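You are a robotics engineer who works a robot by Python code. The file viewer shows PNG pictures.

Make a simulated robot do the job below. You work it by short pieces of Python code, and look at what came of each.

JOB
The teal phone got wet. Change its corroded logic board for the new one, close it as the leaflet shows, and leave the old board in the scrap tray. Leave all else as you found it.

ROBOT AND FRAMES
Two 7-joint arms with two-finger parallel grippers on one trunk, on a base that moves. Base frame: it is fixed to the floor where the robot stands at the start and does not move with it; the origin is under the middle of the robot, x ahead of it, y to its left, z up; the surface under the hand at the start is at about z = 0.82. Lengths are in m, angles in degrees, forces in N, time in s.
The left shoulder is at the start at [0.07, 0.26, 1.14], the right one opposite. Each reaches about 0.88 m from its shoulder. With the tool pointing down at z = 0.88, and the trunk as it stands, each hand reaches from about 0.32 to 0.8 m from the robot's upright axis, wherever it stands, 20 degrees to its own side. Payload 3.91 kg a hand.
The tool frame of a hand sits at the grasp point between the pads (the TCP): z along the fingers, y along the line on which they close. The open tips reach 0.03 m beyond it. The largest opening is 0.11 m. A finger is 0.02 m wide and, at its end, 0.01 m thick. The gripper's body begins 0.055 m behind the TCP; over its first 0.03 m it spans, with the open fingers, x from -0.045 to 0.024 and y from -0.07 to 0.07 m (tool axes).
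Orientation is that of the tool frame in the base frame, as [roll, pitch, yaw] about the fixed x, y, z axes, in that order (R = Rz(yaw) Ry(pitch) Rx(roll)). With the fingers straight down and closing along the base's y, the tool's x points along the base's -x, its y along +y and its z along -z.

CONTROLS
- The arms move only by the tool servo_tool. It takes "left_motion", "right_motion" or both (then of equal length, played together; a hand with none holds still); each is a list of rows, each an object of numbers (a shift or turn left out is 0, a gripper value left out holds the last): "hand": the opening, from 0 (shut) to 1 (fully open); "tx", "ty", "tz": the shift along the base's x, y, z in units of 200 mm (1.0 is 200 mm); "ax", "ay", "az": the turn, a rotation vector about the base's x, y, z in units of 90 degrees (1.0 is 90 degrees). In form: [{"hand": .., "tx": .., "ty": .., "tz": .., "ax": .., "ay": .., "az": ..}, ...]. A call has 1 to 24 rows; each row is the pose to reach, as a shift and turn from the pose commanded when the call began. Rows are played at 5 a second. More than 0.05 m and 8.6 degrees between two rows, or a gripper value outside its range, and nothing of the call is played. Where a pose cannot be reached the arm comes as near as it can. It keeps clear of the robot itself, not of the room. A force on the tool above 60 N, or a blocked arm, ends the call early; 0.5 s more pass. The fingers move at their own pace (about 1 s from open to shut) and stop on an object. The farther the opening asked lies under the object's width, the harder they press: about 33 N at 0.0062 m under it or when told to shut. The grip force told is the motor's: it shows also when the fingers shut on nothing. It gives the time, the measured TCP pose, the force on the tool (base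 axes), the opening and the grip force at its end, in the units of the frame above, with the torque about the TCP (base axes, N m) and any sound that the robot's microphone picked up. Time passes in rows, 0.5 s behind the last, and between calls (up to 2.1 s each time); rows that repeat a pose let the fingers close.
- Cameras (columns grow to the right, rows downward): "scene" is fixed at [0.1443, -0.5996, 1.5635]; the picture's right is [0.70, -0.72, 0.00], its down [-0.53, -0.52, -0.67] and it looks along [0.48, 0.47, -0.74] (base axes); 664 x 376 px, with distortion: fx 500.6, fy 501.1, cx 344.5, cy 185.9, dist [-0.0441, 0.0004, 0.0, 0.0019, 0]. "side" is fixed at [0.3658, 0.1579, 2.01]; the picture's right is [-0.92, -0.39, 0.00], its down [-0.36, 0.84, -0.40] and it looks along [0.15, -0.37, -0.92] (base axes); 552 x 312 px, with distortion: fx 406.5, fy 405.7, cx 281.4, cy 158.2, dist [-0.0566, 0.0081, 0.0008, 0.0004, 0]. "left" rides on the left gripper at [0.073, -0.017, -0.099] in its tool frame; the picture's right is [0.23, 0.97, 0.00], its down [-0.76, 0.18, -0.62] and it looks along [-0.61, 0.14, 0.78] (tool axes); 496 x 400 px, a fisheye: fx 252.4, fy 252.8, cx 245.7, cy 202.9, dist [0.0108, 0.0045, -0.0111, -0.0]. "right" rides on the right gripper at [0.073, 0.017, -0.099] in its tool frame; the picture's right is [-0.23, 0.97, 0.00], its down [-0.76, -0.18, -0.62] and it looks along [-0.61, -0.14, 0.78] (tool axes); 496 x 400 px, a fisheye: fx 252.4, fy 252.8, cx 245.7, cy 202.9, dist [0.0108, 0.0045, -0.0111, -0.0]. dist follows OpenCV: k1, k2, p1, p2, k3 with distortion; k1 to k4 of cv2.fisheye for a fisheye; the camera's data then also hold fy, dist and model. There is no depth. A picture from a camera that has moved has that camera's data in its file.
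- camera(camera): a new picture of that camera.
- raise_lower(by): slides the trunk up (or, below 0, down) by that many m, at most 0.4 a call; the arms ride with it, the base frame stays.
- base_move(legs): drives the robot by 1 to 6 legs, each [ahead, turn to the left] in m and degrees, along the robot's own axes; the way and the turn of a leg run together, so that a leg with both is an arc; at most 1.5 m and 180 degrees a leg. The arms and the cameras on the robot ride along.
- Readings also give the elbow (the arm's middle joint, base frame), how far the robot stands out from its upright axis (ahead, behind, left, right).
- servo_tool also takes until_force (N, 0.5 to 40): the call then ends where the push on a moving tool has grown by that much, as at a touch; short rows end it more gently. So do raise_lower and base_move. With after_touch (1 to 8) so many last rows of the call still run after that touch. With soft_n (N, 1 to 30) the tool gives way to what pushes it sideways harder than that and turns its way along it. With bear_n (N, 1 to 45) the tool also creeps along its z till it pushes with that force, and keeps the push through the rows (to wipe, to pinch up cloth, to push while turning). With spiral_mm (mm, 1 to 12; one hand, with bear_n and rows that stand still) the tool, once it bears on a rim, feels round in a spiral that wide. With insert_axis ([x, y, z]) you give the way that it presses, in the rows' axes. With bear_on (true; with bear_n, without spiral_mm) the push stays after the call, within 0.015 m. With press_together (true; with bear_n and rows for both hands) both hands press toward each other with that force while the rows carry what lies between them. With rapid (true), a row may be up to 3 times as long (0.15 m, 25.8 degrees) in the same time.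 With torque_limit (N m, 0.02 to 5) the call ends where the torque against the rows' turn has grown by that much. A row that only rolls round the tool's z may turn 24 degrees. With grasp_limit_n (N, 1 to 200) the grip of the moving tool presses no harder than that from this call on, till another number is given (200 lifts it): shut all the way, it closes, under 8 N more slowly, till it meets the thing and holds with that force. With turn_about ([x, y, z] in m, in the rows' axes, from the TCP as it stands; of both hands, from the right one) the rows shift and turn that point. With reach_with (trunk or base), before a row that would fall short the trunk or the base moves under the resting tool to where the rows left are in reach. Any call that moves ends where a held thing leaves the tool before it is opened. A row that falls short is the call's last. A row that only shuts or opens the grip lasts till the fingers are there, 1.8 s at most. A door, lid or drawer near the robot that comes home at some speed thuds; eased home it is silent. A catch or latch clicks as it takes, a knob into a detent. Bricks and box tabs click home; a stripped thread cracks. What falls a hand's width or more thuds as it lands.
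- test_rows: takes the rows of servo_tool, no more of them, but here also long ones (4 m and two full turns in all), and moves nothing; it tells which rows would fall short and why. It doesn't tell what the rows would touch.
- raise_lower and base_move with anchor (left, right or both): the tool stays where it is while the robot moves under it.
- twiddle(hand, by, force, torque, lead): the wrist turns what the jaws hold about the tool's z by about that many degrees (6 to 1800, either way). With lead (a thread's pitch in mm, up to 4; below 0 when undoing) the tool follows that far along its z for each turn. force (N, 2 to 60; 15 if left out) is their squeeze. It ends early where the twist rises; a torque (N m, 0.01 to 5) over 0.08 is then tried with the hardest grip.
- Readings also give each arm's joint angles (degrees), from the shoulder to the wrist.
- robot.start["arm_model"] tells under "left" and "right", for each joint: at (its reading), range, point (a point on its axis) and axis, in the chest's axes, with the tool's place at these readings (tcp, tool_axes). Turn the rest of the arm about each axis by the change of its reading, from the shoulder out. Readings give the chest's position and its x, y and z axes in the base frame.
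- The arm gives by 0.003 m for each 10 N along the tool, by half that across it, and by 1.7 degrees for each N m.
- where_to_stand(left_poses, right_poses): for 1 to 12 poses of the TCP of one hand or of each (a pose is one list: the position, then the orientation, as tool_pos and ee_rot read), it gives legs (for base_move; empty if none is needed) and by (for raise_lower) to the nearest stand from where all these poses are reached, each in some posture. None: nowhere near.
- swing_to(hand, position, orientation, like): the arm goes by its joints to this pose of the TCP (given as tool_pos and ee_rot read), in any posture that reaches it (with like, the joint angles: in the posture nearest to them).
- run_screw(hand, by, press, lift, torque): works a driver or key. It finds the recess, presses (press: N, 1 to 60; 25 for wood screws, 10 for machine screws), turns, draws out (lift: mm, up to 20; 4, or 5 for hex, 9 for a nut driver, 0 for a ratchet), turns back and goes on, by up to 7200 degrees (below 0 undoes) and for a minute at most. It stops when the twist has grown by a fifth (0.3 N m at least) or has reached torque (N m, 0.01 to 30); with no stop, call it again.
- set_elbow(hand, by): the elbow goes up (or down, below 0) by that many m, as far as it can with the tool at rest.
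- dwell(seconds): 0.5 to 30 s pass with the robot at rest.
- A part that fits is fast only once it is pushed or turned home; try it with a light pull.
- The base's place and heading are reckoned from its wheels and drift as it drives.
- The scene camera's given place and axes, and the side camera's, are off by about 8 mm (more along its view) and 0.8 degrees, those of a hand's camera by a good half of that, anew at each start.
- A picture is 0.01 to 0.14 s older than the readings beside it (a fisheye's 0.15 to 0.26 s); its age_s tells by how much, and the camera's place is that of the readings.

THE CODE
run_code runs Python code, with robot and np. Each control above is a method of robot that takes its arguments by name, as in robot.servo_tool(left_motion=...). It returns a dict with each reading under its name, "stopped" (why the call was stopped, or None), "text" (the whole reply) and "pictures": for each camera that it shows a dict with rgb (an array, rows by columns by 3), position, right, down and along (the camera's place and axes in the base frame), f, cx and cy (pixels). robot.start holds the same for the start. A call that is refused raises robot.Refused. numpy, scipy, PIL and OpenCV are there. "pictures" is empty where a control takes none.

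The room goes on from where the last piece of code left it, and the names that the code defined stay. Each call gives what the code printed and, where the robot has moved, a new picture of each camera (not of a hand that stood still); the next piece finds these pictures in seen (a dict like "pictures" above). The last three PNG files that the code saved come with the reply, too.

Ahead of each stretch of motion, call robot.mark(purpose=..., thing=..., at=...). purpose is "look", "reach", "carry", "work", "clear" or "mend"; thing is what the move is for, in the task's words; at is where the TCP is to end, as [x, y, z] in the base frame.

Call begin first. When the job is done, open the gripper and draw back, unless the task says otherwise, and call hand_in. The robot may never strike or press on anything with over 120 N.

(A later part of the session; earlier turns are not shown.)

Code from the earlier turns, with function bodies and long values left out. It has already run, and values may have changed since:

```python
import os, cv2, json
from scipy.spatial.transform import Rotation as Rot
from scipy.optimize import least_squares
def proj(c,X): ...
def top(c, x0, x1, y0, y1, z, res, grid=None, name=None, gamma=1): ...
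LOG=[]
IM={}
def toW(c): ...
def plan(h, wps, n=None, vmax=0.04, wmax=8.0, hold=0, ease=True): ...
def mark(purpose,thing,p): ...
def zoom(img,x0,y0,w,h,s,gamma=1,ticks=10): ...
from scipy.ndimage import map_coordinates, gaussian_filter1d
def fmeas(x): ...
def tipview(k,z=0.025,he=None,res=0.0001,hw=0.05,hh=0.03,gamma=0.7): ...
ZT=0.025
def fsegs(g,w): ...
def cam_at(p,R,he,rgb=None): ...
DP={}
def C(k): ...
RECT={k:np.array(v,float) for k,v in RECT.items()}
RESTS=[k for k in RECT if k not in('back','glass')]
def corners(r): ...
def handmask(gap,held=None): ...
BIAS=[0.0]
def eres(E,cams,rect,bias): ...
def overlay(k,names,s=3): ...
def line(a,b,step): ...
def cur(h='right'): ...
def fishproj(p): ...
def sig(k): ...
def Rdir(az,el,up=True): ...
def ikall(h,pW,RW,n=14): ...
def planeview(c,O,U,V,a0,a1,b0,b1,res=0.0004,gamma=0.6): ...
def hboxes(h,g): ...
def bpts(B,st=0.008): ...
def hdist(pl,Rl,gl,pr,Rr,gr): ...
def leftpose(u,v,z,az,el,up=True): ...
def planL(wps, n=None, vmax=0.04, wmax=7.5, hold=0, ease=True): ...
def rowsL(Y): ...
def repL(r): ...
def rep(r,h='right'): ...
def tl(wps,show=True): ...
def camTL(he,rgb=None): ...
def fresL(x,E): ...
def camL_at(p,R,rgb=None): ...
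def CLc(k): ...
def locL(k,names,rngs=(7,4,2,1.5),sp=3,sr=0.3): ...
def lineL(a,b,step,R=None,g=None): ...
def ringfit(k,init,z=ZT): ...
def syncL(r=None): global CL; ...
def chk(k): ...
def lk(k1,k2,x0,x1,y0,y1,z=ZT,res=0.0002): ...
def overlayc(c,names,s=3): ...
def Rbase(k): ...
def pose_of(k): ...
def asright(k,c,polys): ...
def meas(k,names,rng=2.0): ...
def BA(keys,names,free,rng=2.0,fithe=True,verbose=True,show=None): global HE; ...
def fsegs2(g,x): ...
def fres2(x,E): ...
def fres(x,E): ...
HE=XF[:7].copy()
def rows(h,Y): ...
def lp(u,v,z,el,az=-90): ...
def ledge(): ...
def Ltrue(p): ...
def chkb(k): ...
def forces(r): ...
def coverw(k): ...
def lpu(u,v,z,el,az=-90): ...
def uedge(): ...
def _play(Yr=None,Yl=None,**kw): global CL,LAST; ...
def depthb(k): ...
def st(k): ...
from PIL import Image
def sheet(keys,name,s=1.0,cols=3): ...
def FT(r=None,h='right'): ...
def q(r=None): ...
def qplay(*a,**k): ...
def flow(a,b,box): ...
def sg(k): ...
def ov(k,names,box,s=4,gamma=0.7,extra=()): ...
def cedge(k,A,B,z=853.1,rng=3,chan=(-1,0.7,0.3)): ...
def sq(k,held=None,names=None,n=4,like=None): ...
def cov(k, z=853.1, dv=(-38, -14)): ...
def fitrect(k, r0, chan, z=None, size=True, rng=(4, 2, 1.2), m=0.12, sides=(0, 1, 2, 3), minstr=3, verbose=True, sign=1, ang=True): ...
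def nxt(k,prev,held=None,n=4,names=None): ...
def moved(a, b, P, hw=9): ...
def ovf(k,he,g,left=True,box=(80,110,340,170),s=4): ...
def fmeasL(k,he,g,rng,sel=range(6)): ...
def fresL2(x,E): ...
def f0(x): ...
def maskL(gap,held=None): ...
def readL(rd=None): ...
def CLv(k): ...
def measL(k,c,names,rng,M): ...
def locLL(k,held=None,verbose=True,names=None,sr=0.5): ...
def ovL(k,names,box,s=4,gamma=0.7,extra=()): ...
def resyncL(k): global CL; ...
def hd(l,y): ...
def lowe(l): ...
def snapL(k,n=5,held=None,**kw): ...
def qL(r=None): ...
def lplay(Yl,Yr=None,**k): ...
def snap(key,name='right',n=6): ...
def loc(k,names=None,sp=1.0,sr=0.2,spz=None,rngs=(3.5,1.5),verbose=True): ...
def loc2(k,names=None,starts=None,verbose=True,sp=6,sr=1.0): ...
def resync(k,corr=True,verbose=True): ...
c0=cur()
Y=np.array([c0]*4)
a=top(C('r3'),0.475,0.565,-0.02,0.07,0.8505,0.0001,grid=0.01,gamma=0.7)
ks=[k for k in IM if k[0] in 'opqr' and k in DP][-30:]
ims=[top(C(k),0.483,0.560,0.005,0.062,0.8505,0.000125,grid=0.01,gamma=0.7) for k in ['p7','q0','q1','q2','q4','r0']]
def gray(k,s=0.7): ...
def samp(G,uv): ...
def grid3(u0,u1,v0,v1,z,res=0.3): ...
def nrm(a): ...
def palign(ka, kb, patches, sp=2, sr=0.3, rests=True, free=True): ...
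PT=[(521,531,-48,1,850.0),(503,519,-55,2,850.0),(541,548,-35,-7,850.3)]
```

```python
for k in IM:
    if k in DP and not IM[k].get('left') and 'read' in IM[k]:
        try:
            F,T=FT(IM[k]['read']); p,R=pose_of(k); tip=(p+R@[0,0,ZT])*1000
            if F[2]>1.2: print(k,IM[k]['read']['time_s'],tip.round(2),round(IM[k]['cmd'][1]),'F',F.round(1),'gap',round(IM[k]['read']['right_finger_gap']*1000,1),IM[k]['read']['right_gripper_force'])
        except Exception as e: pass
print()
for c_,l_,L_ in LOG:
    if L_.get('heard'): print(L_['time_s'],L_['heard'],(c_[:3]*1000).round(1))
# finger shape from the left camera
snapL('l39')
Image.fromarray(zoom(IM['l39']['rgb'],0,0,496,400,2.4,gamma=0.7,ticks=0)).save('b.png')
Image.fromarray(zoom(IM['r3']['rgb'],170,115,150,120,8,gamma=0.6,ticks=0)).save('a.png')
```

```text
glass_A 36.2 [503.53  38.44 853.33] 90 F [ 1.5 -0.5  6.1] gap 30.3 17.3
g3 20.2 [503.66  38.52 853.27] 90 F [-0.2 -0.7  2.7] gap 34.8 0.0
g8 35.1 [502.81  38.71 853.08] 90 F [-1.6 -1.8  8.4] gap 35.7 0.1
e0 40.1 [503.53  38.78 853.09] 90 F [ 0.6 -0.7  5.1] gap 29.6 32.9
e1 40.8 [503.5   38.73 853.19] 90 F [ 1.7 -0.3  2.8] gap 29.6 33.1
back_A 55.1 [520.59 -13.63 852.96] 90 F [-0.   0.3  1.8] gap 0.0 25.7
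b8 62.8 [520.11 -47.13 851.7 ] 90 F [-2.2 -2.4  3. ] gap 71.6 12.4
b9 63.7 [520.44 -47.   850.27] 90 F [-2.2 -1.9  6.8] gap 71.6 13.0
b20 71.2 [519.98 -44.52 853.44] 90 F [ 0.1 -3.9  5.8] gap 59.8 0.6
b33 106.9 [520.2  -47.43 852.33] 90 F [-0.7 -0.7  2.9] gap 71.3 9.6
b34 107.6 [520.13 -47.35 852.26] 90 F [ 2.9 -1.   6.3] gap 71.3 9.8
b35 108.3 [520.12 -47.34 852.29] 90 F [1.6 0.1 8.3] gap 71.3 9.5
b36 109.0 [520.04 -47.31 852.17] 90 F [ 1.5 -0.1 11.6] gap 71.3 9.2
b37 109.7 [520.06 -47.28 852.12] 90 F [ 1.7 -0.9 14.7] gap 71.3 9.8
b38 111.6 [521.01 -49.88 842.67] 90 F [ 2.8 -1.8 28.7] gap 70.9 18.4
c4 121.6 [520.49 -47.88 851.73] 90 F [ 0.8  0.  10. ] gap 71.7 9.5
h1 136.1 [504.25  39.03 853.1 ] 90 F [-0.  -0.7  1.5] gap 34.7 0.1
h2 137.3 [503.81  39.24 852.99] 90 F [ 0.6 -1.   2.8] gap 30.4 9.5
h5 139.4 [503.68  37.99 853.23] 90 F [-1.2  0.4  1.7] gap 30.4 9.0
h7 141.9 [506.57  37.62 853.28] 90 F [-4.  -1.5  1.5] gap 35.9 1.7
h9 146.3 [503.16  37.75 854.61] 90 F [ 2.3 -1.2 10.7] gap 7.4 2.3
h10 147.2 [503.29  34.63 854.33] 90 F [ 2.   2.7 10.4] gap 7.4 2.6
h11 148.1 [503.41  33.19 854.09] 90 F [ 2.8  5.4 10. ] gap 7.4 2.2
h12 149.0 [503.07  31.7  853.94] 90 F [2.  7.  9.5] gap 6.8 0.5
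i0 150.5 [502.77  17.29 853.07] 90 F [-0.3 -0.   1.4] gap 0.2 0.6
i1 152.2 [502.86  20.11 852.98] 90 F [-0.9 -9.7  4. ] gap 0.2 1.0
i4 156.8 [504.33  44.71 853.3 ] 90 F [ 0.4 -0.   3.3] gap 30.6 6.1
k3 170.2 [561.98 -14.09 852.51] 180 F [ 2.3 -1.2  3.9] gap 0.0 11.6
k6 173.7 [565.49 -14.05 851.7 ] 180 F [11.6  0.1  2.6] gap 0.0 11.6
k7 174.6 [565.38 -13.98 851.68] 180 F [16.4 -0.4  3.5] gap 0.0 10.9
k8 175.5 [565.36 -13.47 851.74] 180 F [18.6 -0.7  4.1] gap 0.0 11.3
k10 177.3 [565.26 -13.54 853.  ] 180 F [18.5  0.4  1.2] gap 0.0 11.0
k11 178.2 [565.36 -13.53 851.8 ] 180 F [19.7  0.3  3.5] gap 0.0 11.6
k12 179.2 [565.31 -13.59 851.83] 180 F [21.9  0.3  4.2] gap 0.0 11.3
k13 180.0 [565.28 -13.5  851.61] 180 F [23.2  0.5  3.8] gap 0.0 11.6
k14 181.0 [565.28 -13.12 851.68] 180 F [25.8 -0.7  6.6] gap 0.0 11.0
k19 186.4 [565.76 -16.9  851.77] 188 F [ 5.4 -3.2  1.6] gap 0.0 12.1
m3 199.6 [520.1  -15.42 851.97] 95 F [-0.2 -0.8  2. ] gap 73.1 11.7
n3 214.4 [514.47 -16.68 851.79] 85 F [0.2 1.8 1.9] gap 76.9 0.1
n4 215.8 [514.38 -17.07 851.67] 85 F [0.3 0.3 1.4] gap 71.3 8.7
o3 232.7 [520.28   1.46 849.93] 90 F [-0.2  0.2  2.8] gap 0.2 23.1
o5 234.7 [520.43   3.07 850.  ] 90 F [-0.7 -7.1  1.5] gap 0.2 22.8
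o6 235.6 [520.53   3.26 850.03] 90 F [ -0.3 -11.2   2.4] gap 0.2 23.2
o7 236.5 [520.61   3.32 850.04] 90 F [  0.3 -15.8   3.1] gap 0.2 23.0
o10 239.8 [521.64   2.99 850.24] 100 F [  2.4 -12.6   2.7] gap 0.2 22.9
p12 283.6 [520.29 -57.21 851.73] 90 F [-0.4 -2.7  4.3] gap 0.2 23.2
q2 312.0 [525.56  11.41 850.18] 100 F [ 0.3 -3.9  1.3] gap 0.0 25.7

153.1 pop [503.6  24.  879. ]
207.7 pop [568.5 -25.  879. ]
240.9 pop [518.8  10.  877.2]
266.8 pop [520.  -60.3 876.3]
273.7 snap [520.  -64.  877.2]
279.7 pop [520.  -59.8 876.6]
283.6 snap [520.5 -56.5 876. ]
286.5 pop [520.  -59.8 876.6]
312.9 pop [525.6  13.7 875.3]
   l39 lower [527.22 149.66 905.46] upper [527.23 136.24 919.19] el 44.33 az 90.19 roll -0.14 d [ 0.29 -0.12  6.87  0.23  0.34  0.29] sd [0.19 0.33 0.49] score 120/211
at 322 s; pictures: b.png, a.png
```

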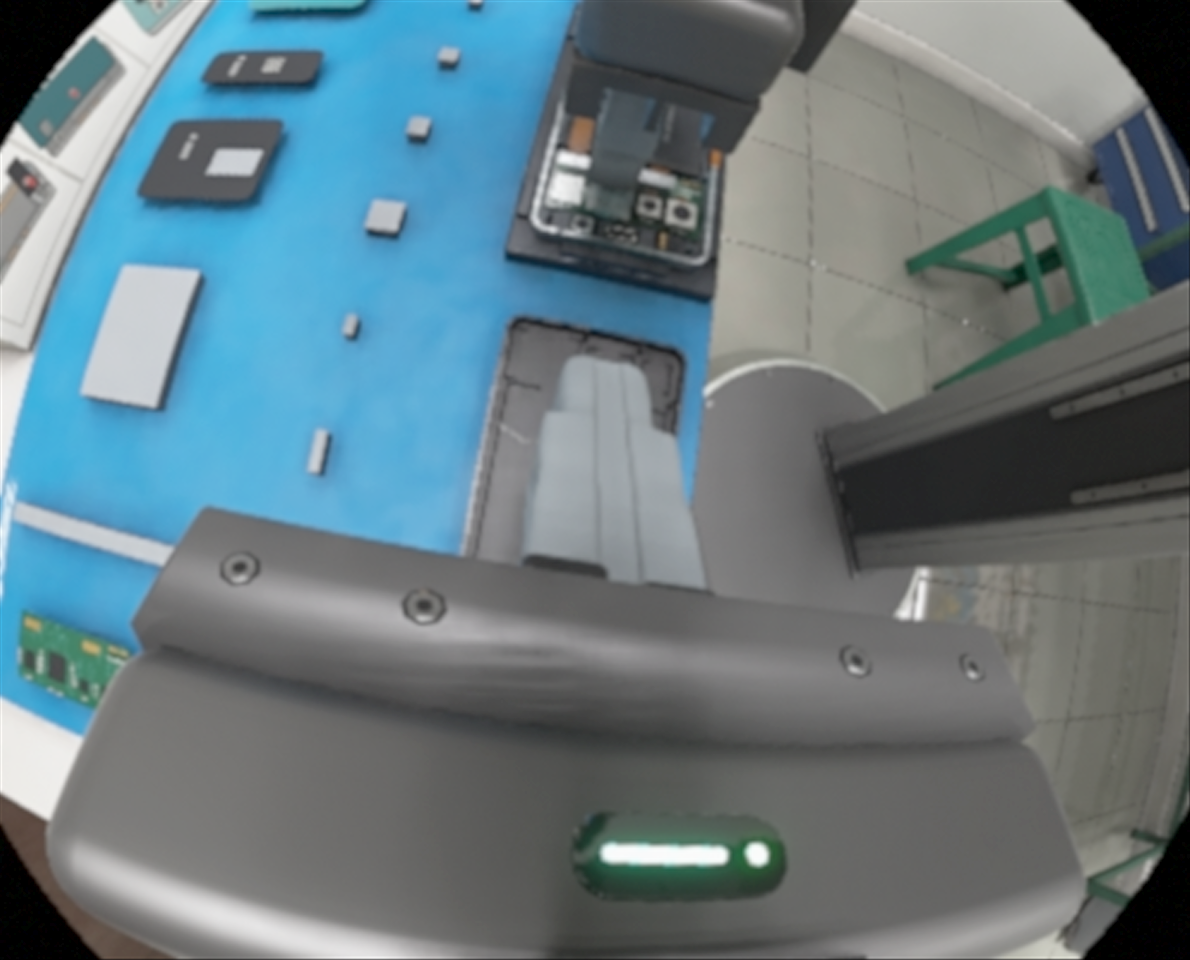

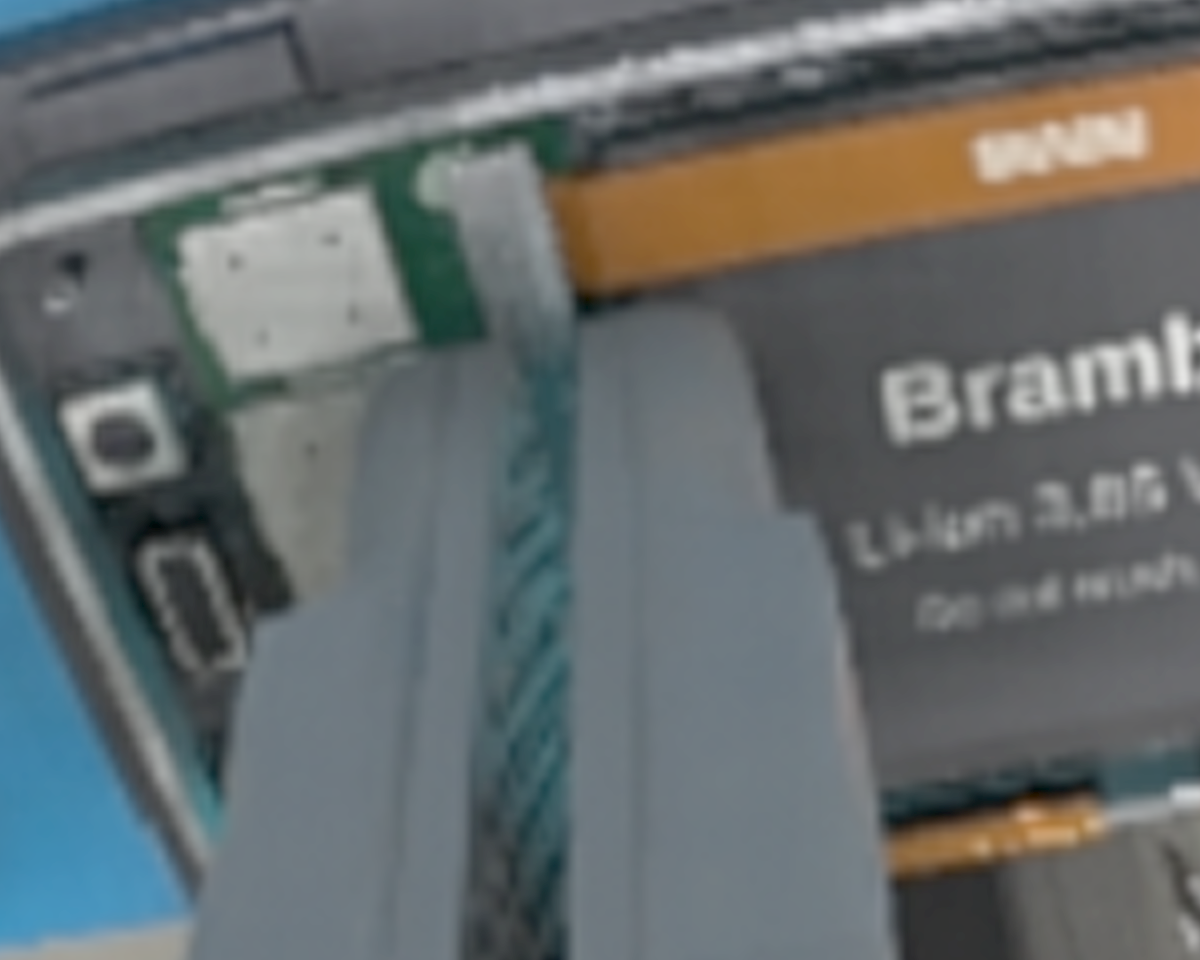

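```python
SH={}
for kb in ['r0','r1','r2','r3']:
    d=palign('q2',kb,PT,free=False); DP[kb]=d[:6]; SH[kb]=np.zeros(2)
SH['q2']=np.zeros(2)
PT2=[(521,531,-45,-1,850.0),(503,519,-45,2,850.0),(541,548,-35,-7,850.3)]
for kb in ['q4','q1']:
    d=palign('q2',kb,PT2); DP[kb]=d[:6]; SH[kb]=d[6:]
d=palign('q2','q0',PT2,sr=1); DP['q0']=d[:6]; SH['q0']=d[6:]
d=palign('q2','p7',[(521,531,-45,-1,850.0),(503,519,-35,2,850.0),(541,548,-35,-7,850.3)],sr=0.3); DP['p7']=d[:6]; SH['p7']=d[6:]
def zscan(ka,kb,box,zs=np.arange(847,855,0.05)):
    Ga,Gb=gray(ka),gray(kb); sc=[]
    for z in zs:
        P,_=grid3(*box,z,0.25); a=nrm(samp(Ga,proj(C(ka),P+np.r_[SH[ka],0]/1000))); b=nrm(samp(Gb,proj(C(kb),P+np.r_[SH[kb],0]/1000))); sc.append((a*b).mean())
    i=np.argmax(sc); return round(zs[i],2),round(sc[i],2)
B={'batt text':(521,531,-25,-1),'flex text':(541,548,-20,-7),'small shield':(537.5,553,36,47),'small shield dimples':(541,550,39,43.5),'front cam':(533,541,50,57.5),'earpiece':(514,529,49,57),'big cam lens':(492,503,35,45),'small cam lens':(507,515,35,43),'brk end':(544,553,17,28),'gold pads':(489,500,16,23),'tab':(503,515,13,18),'big tail':(493,503,26,32)}
for n,b in B.items():
    print(n,[ (a_,b_,zscan(a_,b_,b)) for a_,b_ in [('q0','r0'),('q0','r3'),('q0','p7'),('r0','p7'),('q4','r0')]])
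```

```text
q2 r0 tip [527.33  20.79 854.67] tilt [0.1  0.21 0.34] shift [-0.  0.] rms 0.44
q2 r1 tip [528.4   22.57 850.52] tilt [0.08 0.14 0.34] shift [-0.  0.] rms 0.42
q2 r2 tip [528.57  22.46 850.52] tilt [0.08 0.15 0.36] shift [-0.  0.] rms 0.38
q2 r3 tip [528.46  21.86 850.49] tilt [0.09 0.1  0.35] shift [-0.  0.] rms 0.38
q2 q4 tip [526.06  15.31 851.18] tilt [-0.14  0.05  0.29] shift [-0.18  0.01] rms 0.18
q2 q1 tip [525.25   4.66 852.43] tilt [-0.04  0.14  0.3 ] shift [-0.01 -0.8 ] rms 0.26
q2 q0 tip [524.08   9.38 858.17] tilt [ 0.26 -1.97  0.28] shift [-0.12 -0.68] rms 0.32
q2 p7 tip [519.87 -71.93 854.8 ] tilt [0.64 0.52 0.29] shift [ 0.03 -0.26] rms 0.82
batt text [('q0', 'r0', (np.float64(849.85), np.float32(0.94))), ('q0', 'r3', (np.float64(849.9), np.float32(0.95))), ('q0', 'p7', (np.float64(849.95), np.float32(0.97))), ('r0', 'p7', (np.float64(849.65), np.float32(0.89))), ('q4', 'r0', (np.float64(849.95), np.float32(0.95)))]
flex text [('q0', 'r0', (np.float64(850.65), np.float32(0.99))), ('q0', 'r3', (np.float64(850.6), np.float32(0.99))), ('q0', 'p7', (np.float64(850.7), np.float32(0.98))), ('r0', 'p7', (np.float64(850.9), np.float32(0.98))), ('q4', 'r0', (np.float64(850.6), np.float32(0.99)))]
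small shield [('q0', 'r0', (np.float64(848.6), np.float32(0.91))), ('q0', 'r3', (np.float64(848.45), np.float32(0.91))), ('q0', 'p7', (np.float64(849.5), np.float32(0.97))), ('r0', 'p7', (np.float64(848.45), np.float32(0.9))), ('q4', 'r0', (np.float64(849.55), np.float32(0.52)))]
small shield dimples [('q0', 'r0', (np.float64(854.05), np.float32(-0.04))), ('q0', 'r3', (np.float64(853.1), np.float32(0.19))), ('q0', 'p7', (np.float64(850.9), np.float32(0.94))), ('r0', 'p7', (np.float64(854.5), np.float32(0.59))), ('q4', 'r0', (np.float64(854.95), np.float32(0.73)))]
front cam [('q0', 'r0', (np.float64(848.85), np.float32(0.69))), ('q0', 'r3', (np.float64(849.1), np.float32(0.52))), ('q0', 'p7', (np.float64(849.6), np.float32(0.94))), ('r0', 'p7', (np.float64(848.4), np.float32(0.8))), ('q4', 'r0', (np.float64(847.0), np.float32(0.02)))]
earpiece [('q0', 'r0', (np.float64(847.65), np.float32(0.6))), ('q0', 'r3', (np.float64(849.45), np.float32(0.45))), ('q0', 'p7', (np.float64(854.95), np.float32(0.8))), ('r0', 'p7', (np.float64(848.35), np.float32(0.68))), ('q4', 'r0', (np.float64(848.4), np.float32(0.47)))]
big cam lens [('q0', 'r0', (np.float64(851.7), np.float32(0.28))), ('q0', 'r3', (np.float64(852.85), np.float32(0.19))), ('q0', 'p7', (np.float64(852.45), np.float32(0.87))), ('r0', 'p7', (np.float64(852.65), np.float32(0.35))), ('q4', 'r0', (np.float64(851.95), np.float32(0.22)))]
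small cam lens [('q0', 'r0', (np.float64(853.65), np.float32(0.14))), ('q0', 'r3', (np.float64(850.35), np.float32(0.22))), ('q0', 'p7', (np.float64(851.65), np.float32(0.92))), ('r0', 'p7', (np.float64(847.0), np.float32(0.39))), ('q4', 'r0', (np.float64(847.0), np.float32(0.1)))]
brk end [('q0', 'r0', (np.float64(848.25), np.float32(0.92))), ('q0', 'r3', (np.float64(848.5), np.float32(0.86))), ('q0', 'p7', (np.float64(849.0), np.float32(0.94))), ('r0', 'p7', (np.float64(848.4), np.float32(0.9))), ('q4', 'r0', (np.float64(848.4), np.float32(0.92)))]
gold pads [('q0', 'r0', (np.float64(854.95), np.float32(0.13))), ('q0', 'r3', (np.float64(854.95), np.float32(-0.11))), ('q0', 'p7', (np.float64(847.0), np.float32(0.82))), ('r0', 'p7', (np.float64(854.95), np.float32(0.03))), ('q4', 'r0', (np.float64(854.95), np.float32(0.04)))]
tab [('q0', 'r0', (np.float64(848.2), np.float32(-0.2))), ('q0', 'r3', (np.float64(848.3), np.float32(-0.09))), ('q0', 'p7', (np.float64(849.15), np.float32(0.87))), ('r0', 'p7', (np.float64(847.0), np.float32(-0.06))), ('q4', 'r0', (np.float64(848.1), np.float32(0.05)))]
big tail [('q0', 'r0', (np.float64(848.7), np.float32(0.84))), ('q0', 'r3', (np.float64(847.0), np.float32(0.66))), ('q0', 'p7', (np.float64(849.25), np.float32(0.94))), ('r0', 'p7', (np.float64(848.15), np.float32(0.95))), ('q4', 'r0', (np.float64(848.25), np.float32(0.94)))]
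at 322 s; pictures: none, as the robot has not moved
```

```python
def topS(k,u0,u1,v0,v1,z,res,grid=5,gamma=1):
    c=dict(C(k)); c['position']=np.array(c['position'])-np.r_[SH.get(k,np.zeros(2)),0]/1000
    im=top(c,u0/1000,u1/1000,v0/1000,v1/1000,z/1000,res/1000,gamma=gamma)
    for u in np.arange(np.ceil(u0/grid)*grid,u1,grid):
        r_=int(round((u1-u)/res)); cv2.putText(im,'%d'%u,(2,r_+4),0,0.4,(255,255,0),1)
        for v in np.arange(np.ceil(v0/grid)*grid,v1,grid): cv2.drawMarker(im,(int(round((v1-v)/res)),r_),(255,0,255),cv2.MARKER_CROSS,5,1)
    for v in np.arange(np.ceil(v0/grid)*grid,v1,grid): cv2.putText(im,'%d'%v,(int(round((v1-v)/res))-8,12),0,0.4,(255,255,0),1)
    cv2.putText(im,k,(im.shape[1]-40,im.shape[0]-8),0,0.6,(0,255,255),1)
    return im
ims=[topS(k,528,558,10,60,850,0.06) for k in ['q0','p7','r0','r3']]
Image.fromarray(np.vstack([np.hstack(ims[:2]),np.hstack(ims[2:])])).save('a.png')
ims=[topS(k,485,520,10,60,850,0.06,gamma=0.8) for k in ['q0','p7','r0','q4']]
Image.fromarray(np.vstack([np.hstack(ims[:2]),np.hstack(ims[2:])])).save('b.png')
for k in ['q0','p7','r0','r3','q4']: print(k,(C(k)['position']*1000).round(1))
```

```text
q0 [513.6 -65.4 981.6]
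p7 [593.  -92.3 977.9]
r0 [599.8   1.7 978.4]
r3 [600.7   2.8 974.4]
q4 [520.  -58.6 975.4]
at 322 s; pictures: a.png, b.png
```

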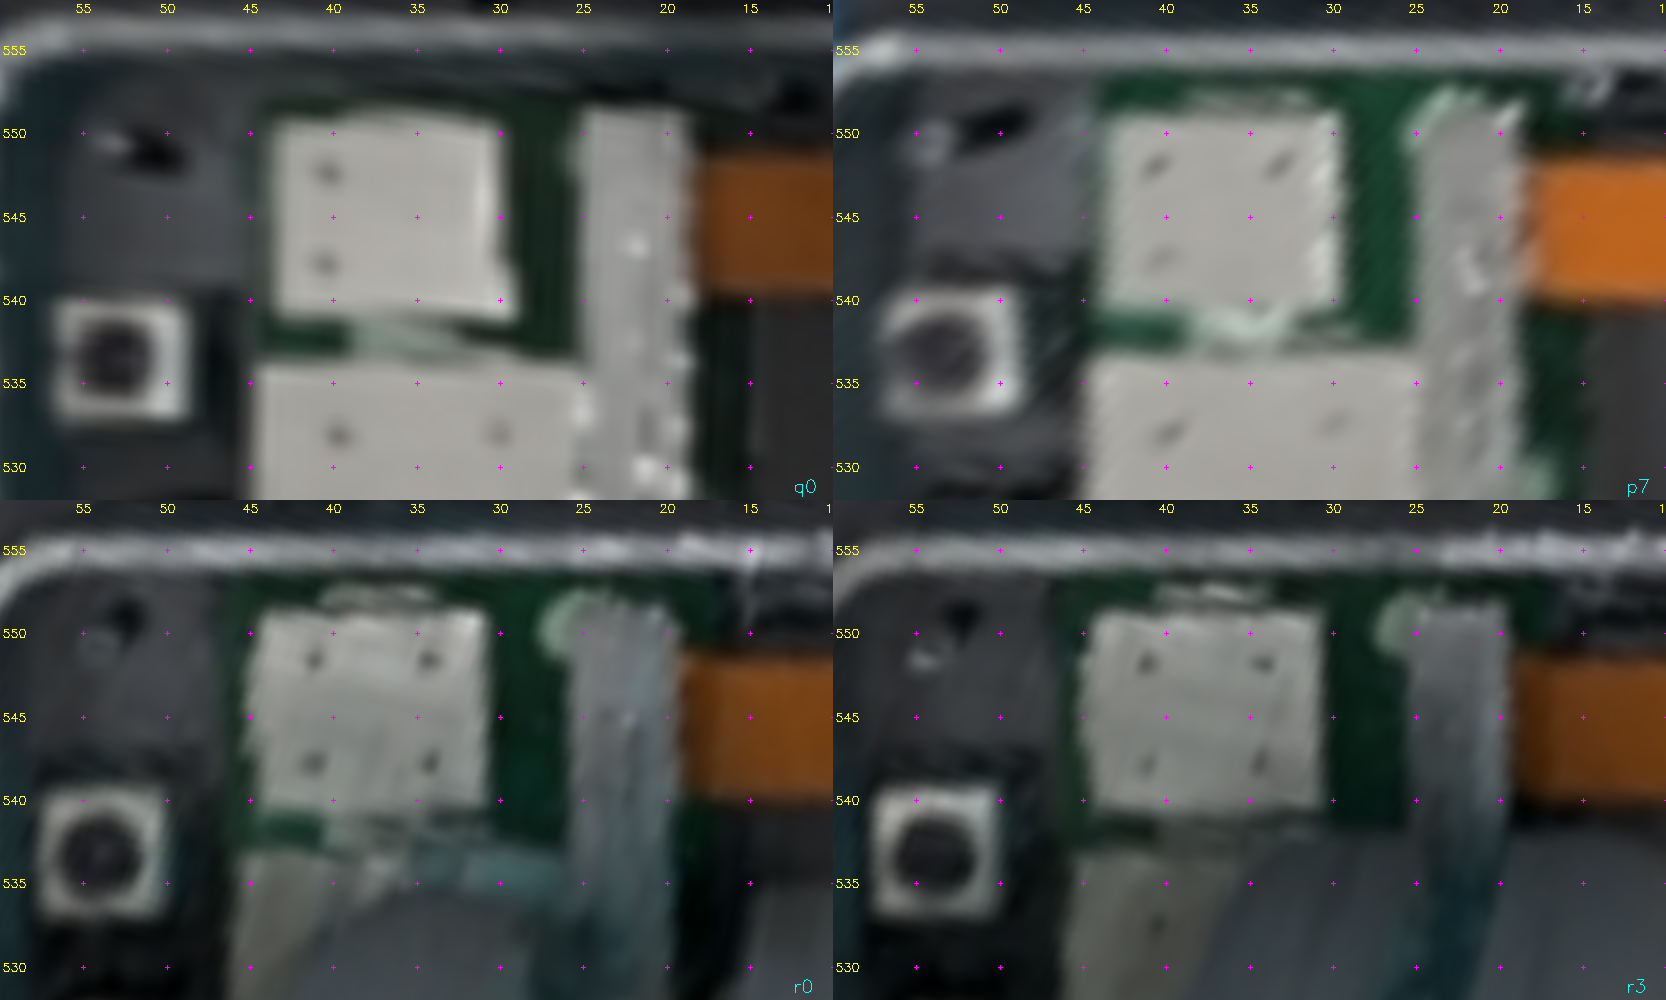

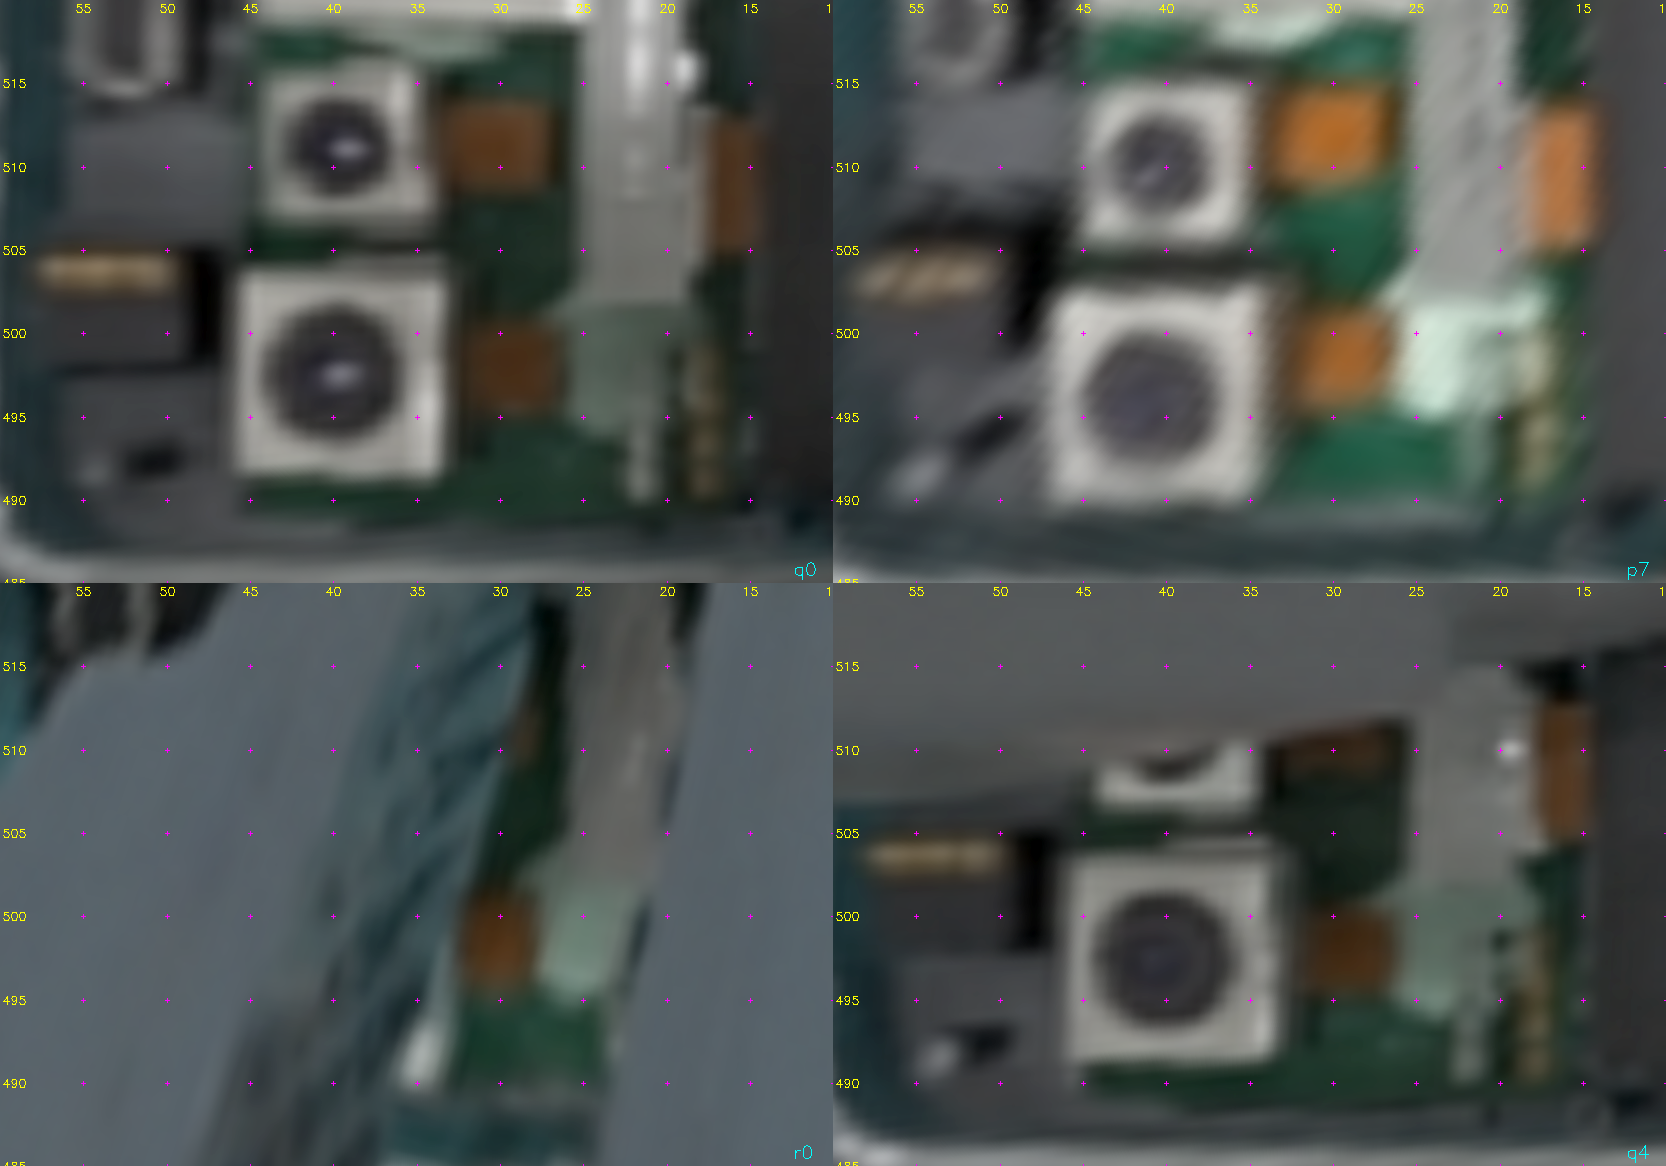

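```python
for k in ['l36','l37','l38','l39']: print(k,IM[k]['read']['time_s'],(CLv(k)['position']*1000).round(1))
ims=[]
for k in ['l37','l38','l39']:
    ims.append(top(CLv(k),0.483,0.560,-0.01,0.066,0.850,0.000125,grid=0.01,gamma=0.8))
Image.fromarray(np.hstack(ims)).save('a.png')
Image.fromarray(np.hstack([zoom(IM[k]['rgb'],210,30,100,90,9,gamma=0.8) for k in ['l38','l39']])).save('b.png')
```

```text
l36 294.2 [540.2  15.7 991.3]
l37 308.2 [ 546.4  188.6 1057.5]
l38 312.9 [ 545.8  189.  1057.1]
l39 321.5 [ 545.9  188.5 1057.1]
at 322 s; pictures: a.png, b.png
```

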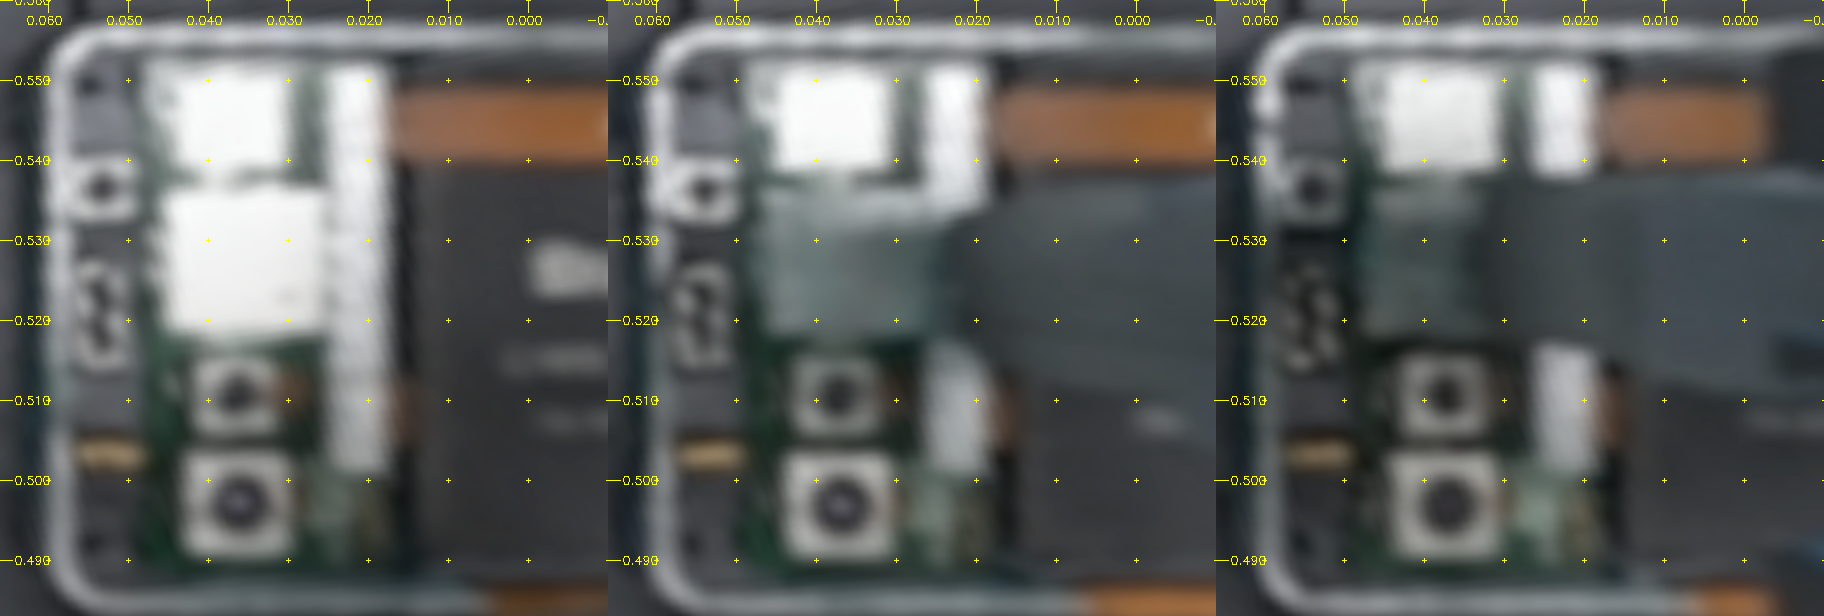

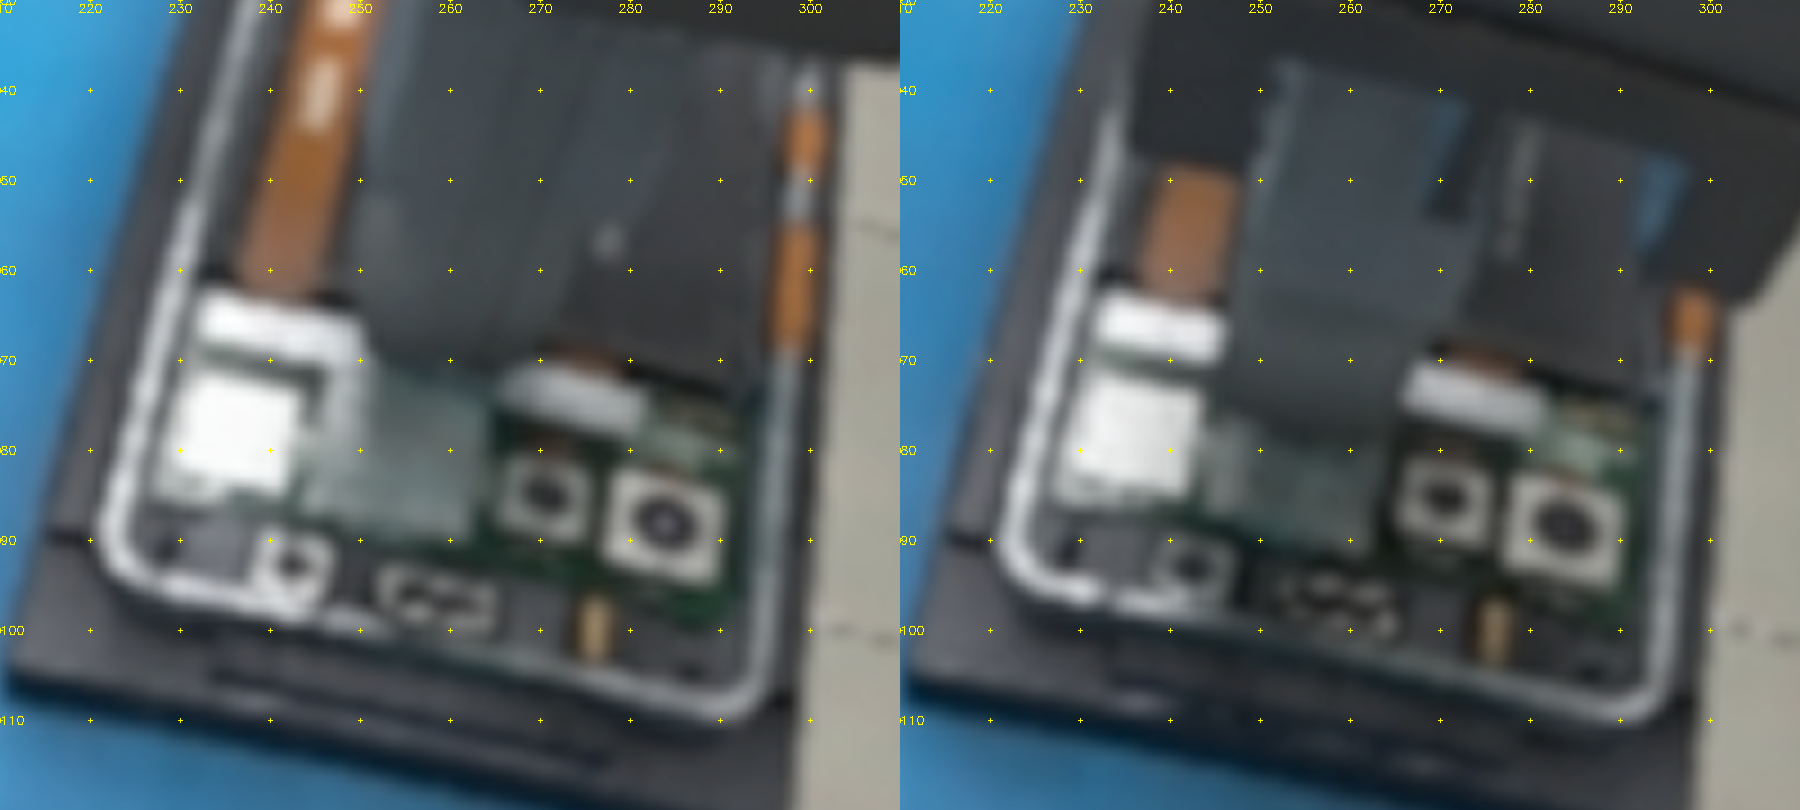

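```python
ims=[top(C(k),0.46,0.64,-0.185,-0.095,0.836,0.0002,grid=0.02,gamma=0.7) for k in ['p14','p7','p0','p20']]
Image.fromarray(np.hstack(ims)).save('a.png')
Image.fromarray(np.hstack([zoom(IM[k]['rgb'],0,0,496,400,1.8,gamma=0.7,ticks=0) for k in ['p14','p7']])).save('b.png')
```

```text
at 322 s; pictures: a.png, b.png
```

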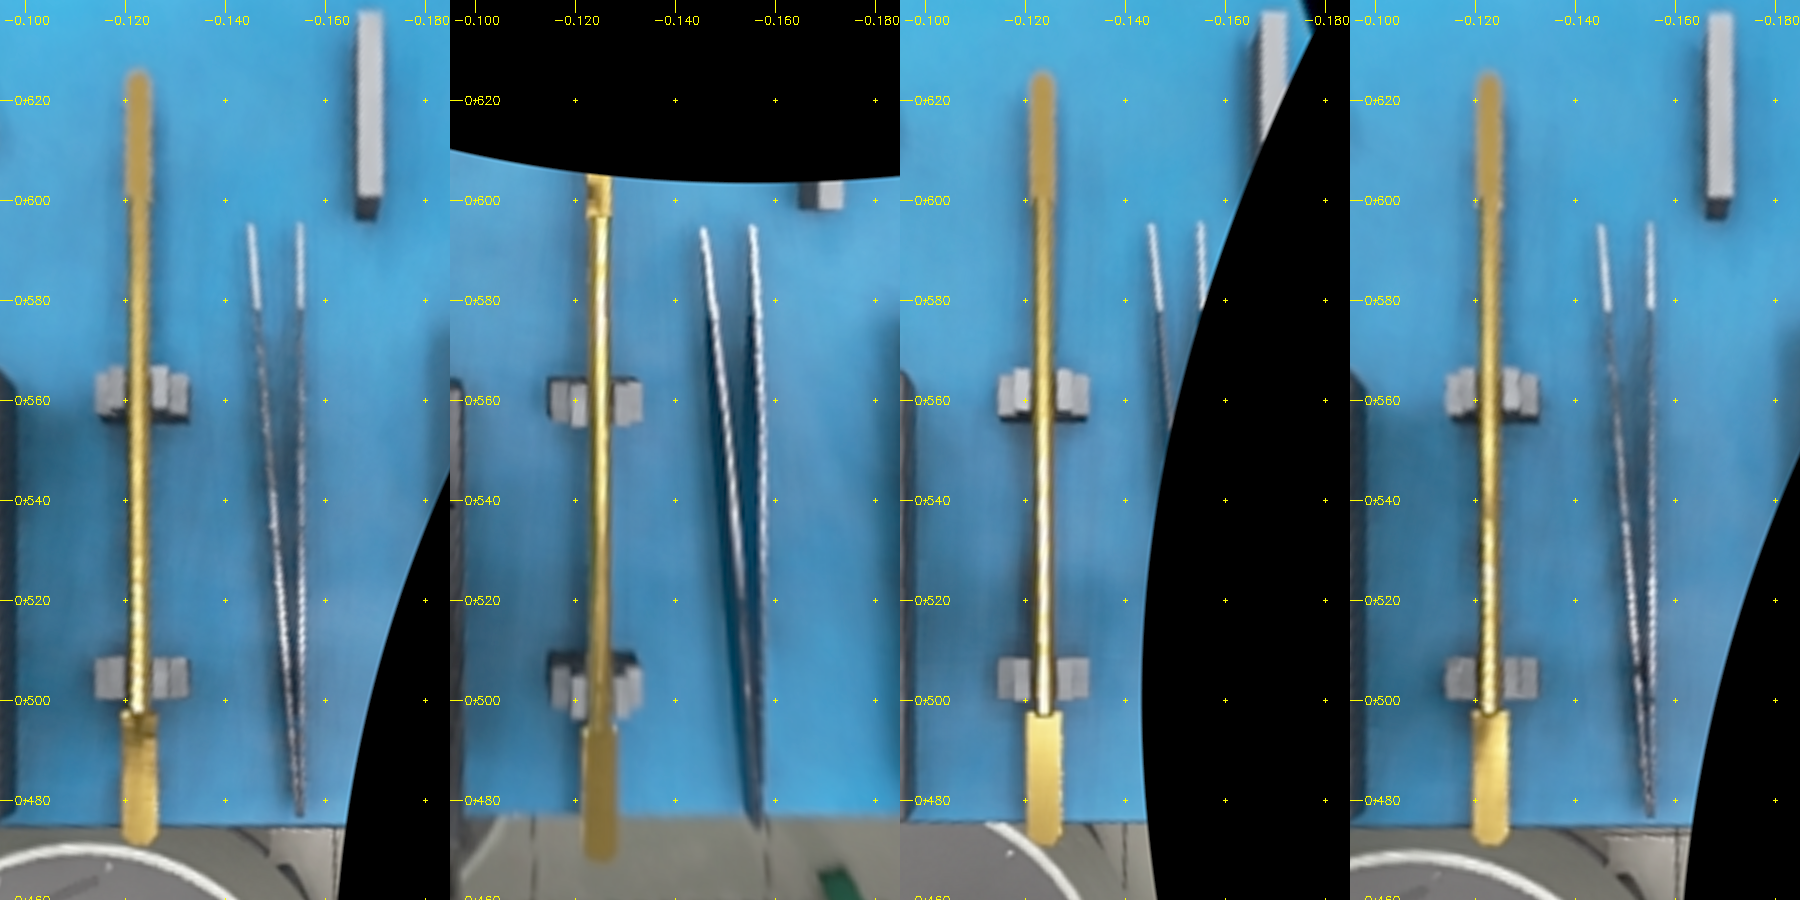

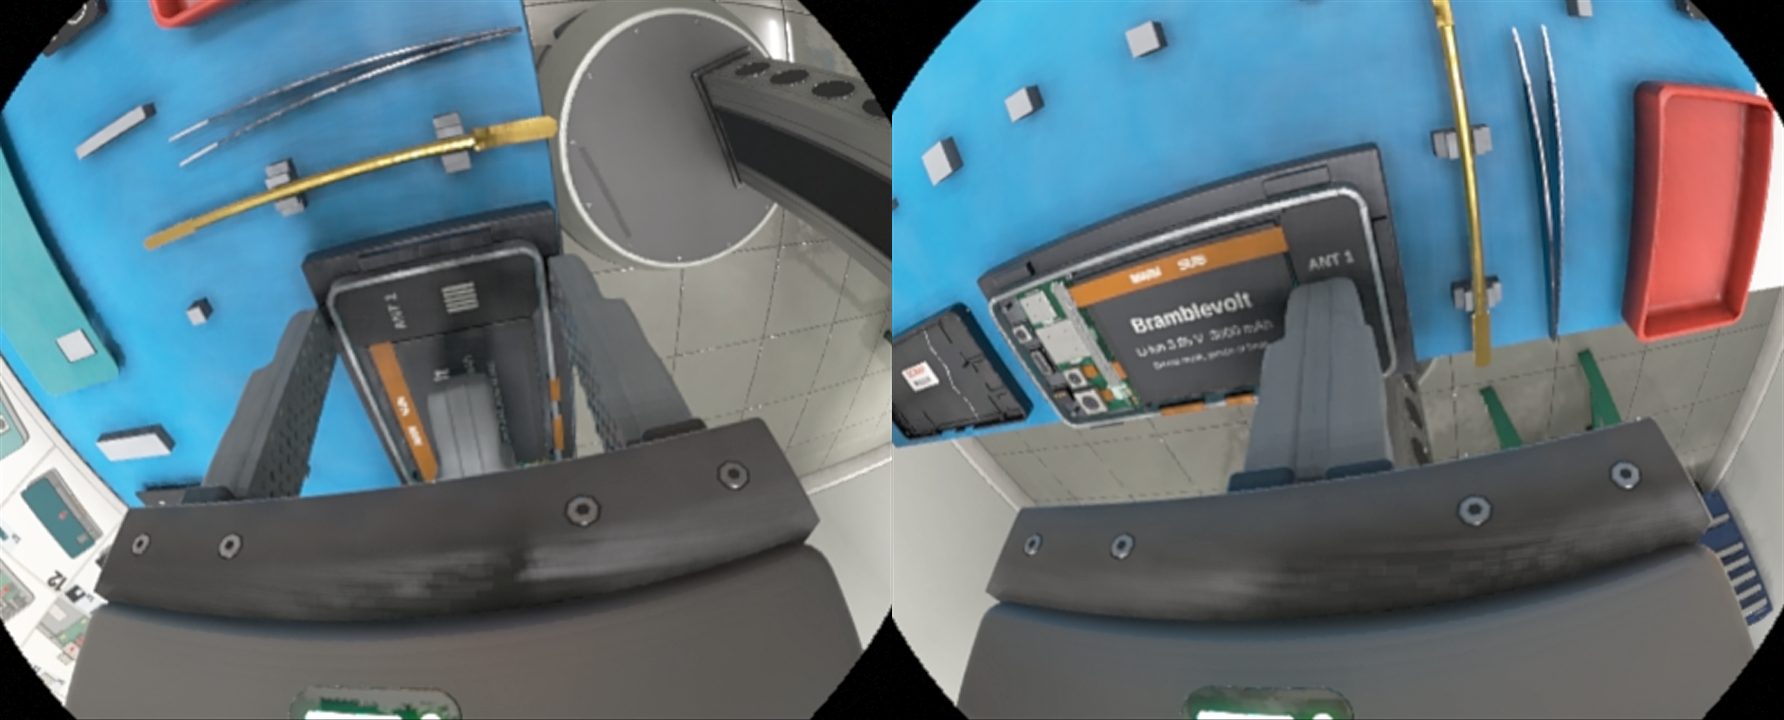

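```python
resync('r3')
mark('reach','main camera',[0.503,0.019,0.876])
Y=plan('right',[(0.5275,0.0215,0.8805,176,0.003),(0.504,0.0185,0.882,88,0.0),(0.503,0.0185,0.8788,80,0.0)],hold=1)
print(len(Y))
r=qplay(Y)
nxt('s0','r3',n=6)
palign('q2','s0',PT2)
Image.fromarray(topS('s0',480,560,-10,65,851,0.08)).save('a.png')
```

```text
resync [ 0.43 -1.05  0.17] corr [-0.09 -0.1 ]
17
t325.3 cmd [503.   18.5 878.8] read [502.8  20.6 878.3] F [0.2 0.7 0.6] T [-0.    0.03  0.  ] gap 0.0 G 25.9 FL [-0.   0.3  0.3] 
   s0 tip [503.28  19.36 853.91] tilt [-0.08  0.35  0.38] sd [0.37 0.48 1.05] score 65/69
q2 s0 tip [503.43  18.82 853.22] tilt [0.14 0.11 0.63] shift [ 0.08 -0.31] rms 0.32
at 325 s; pictures: scene, right, side, a.png
```

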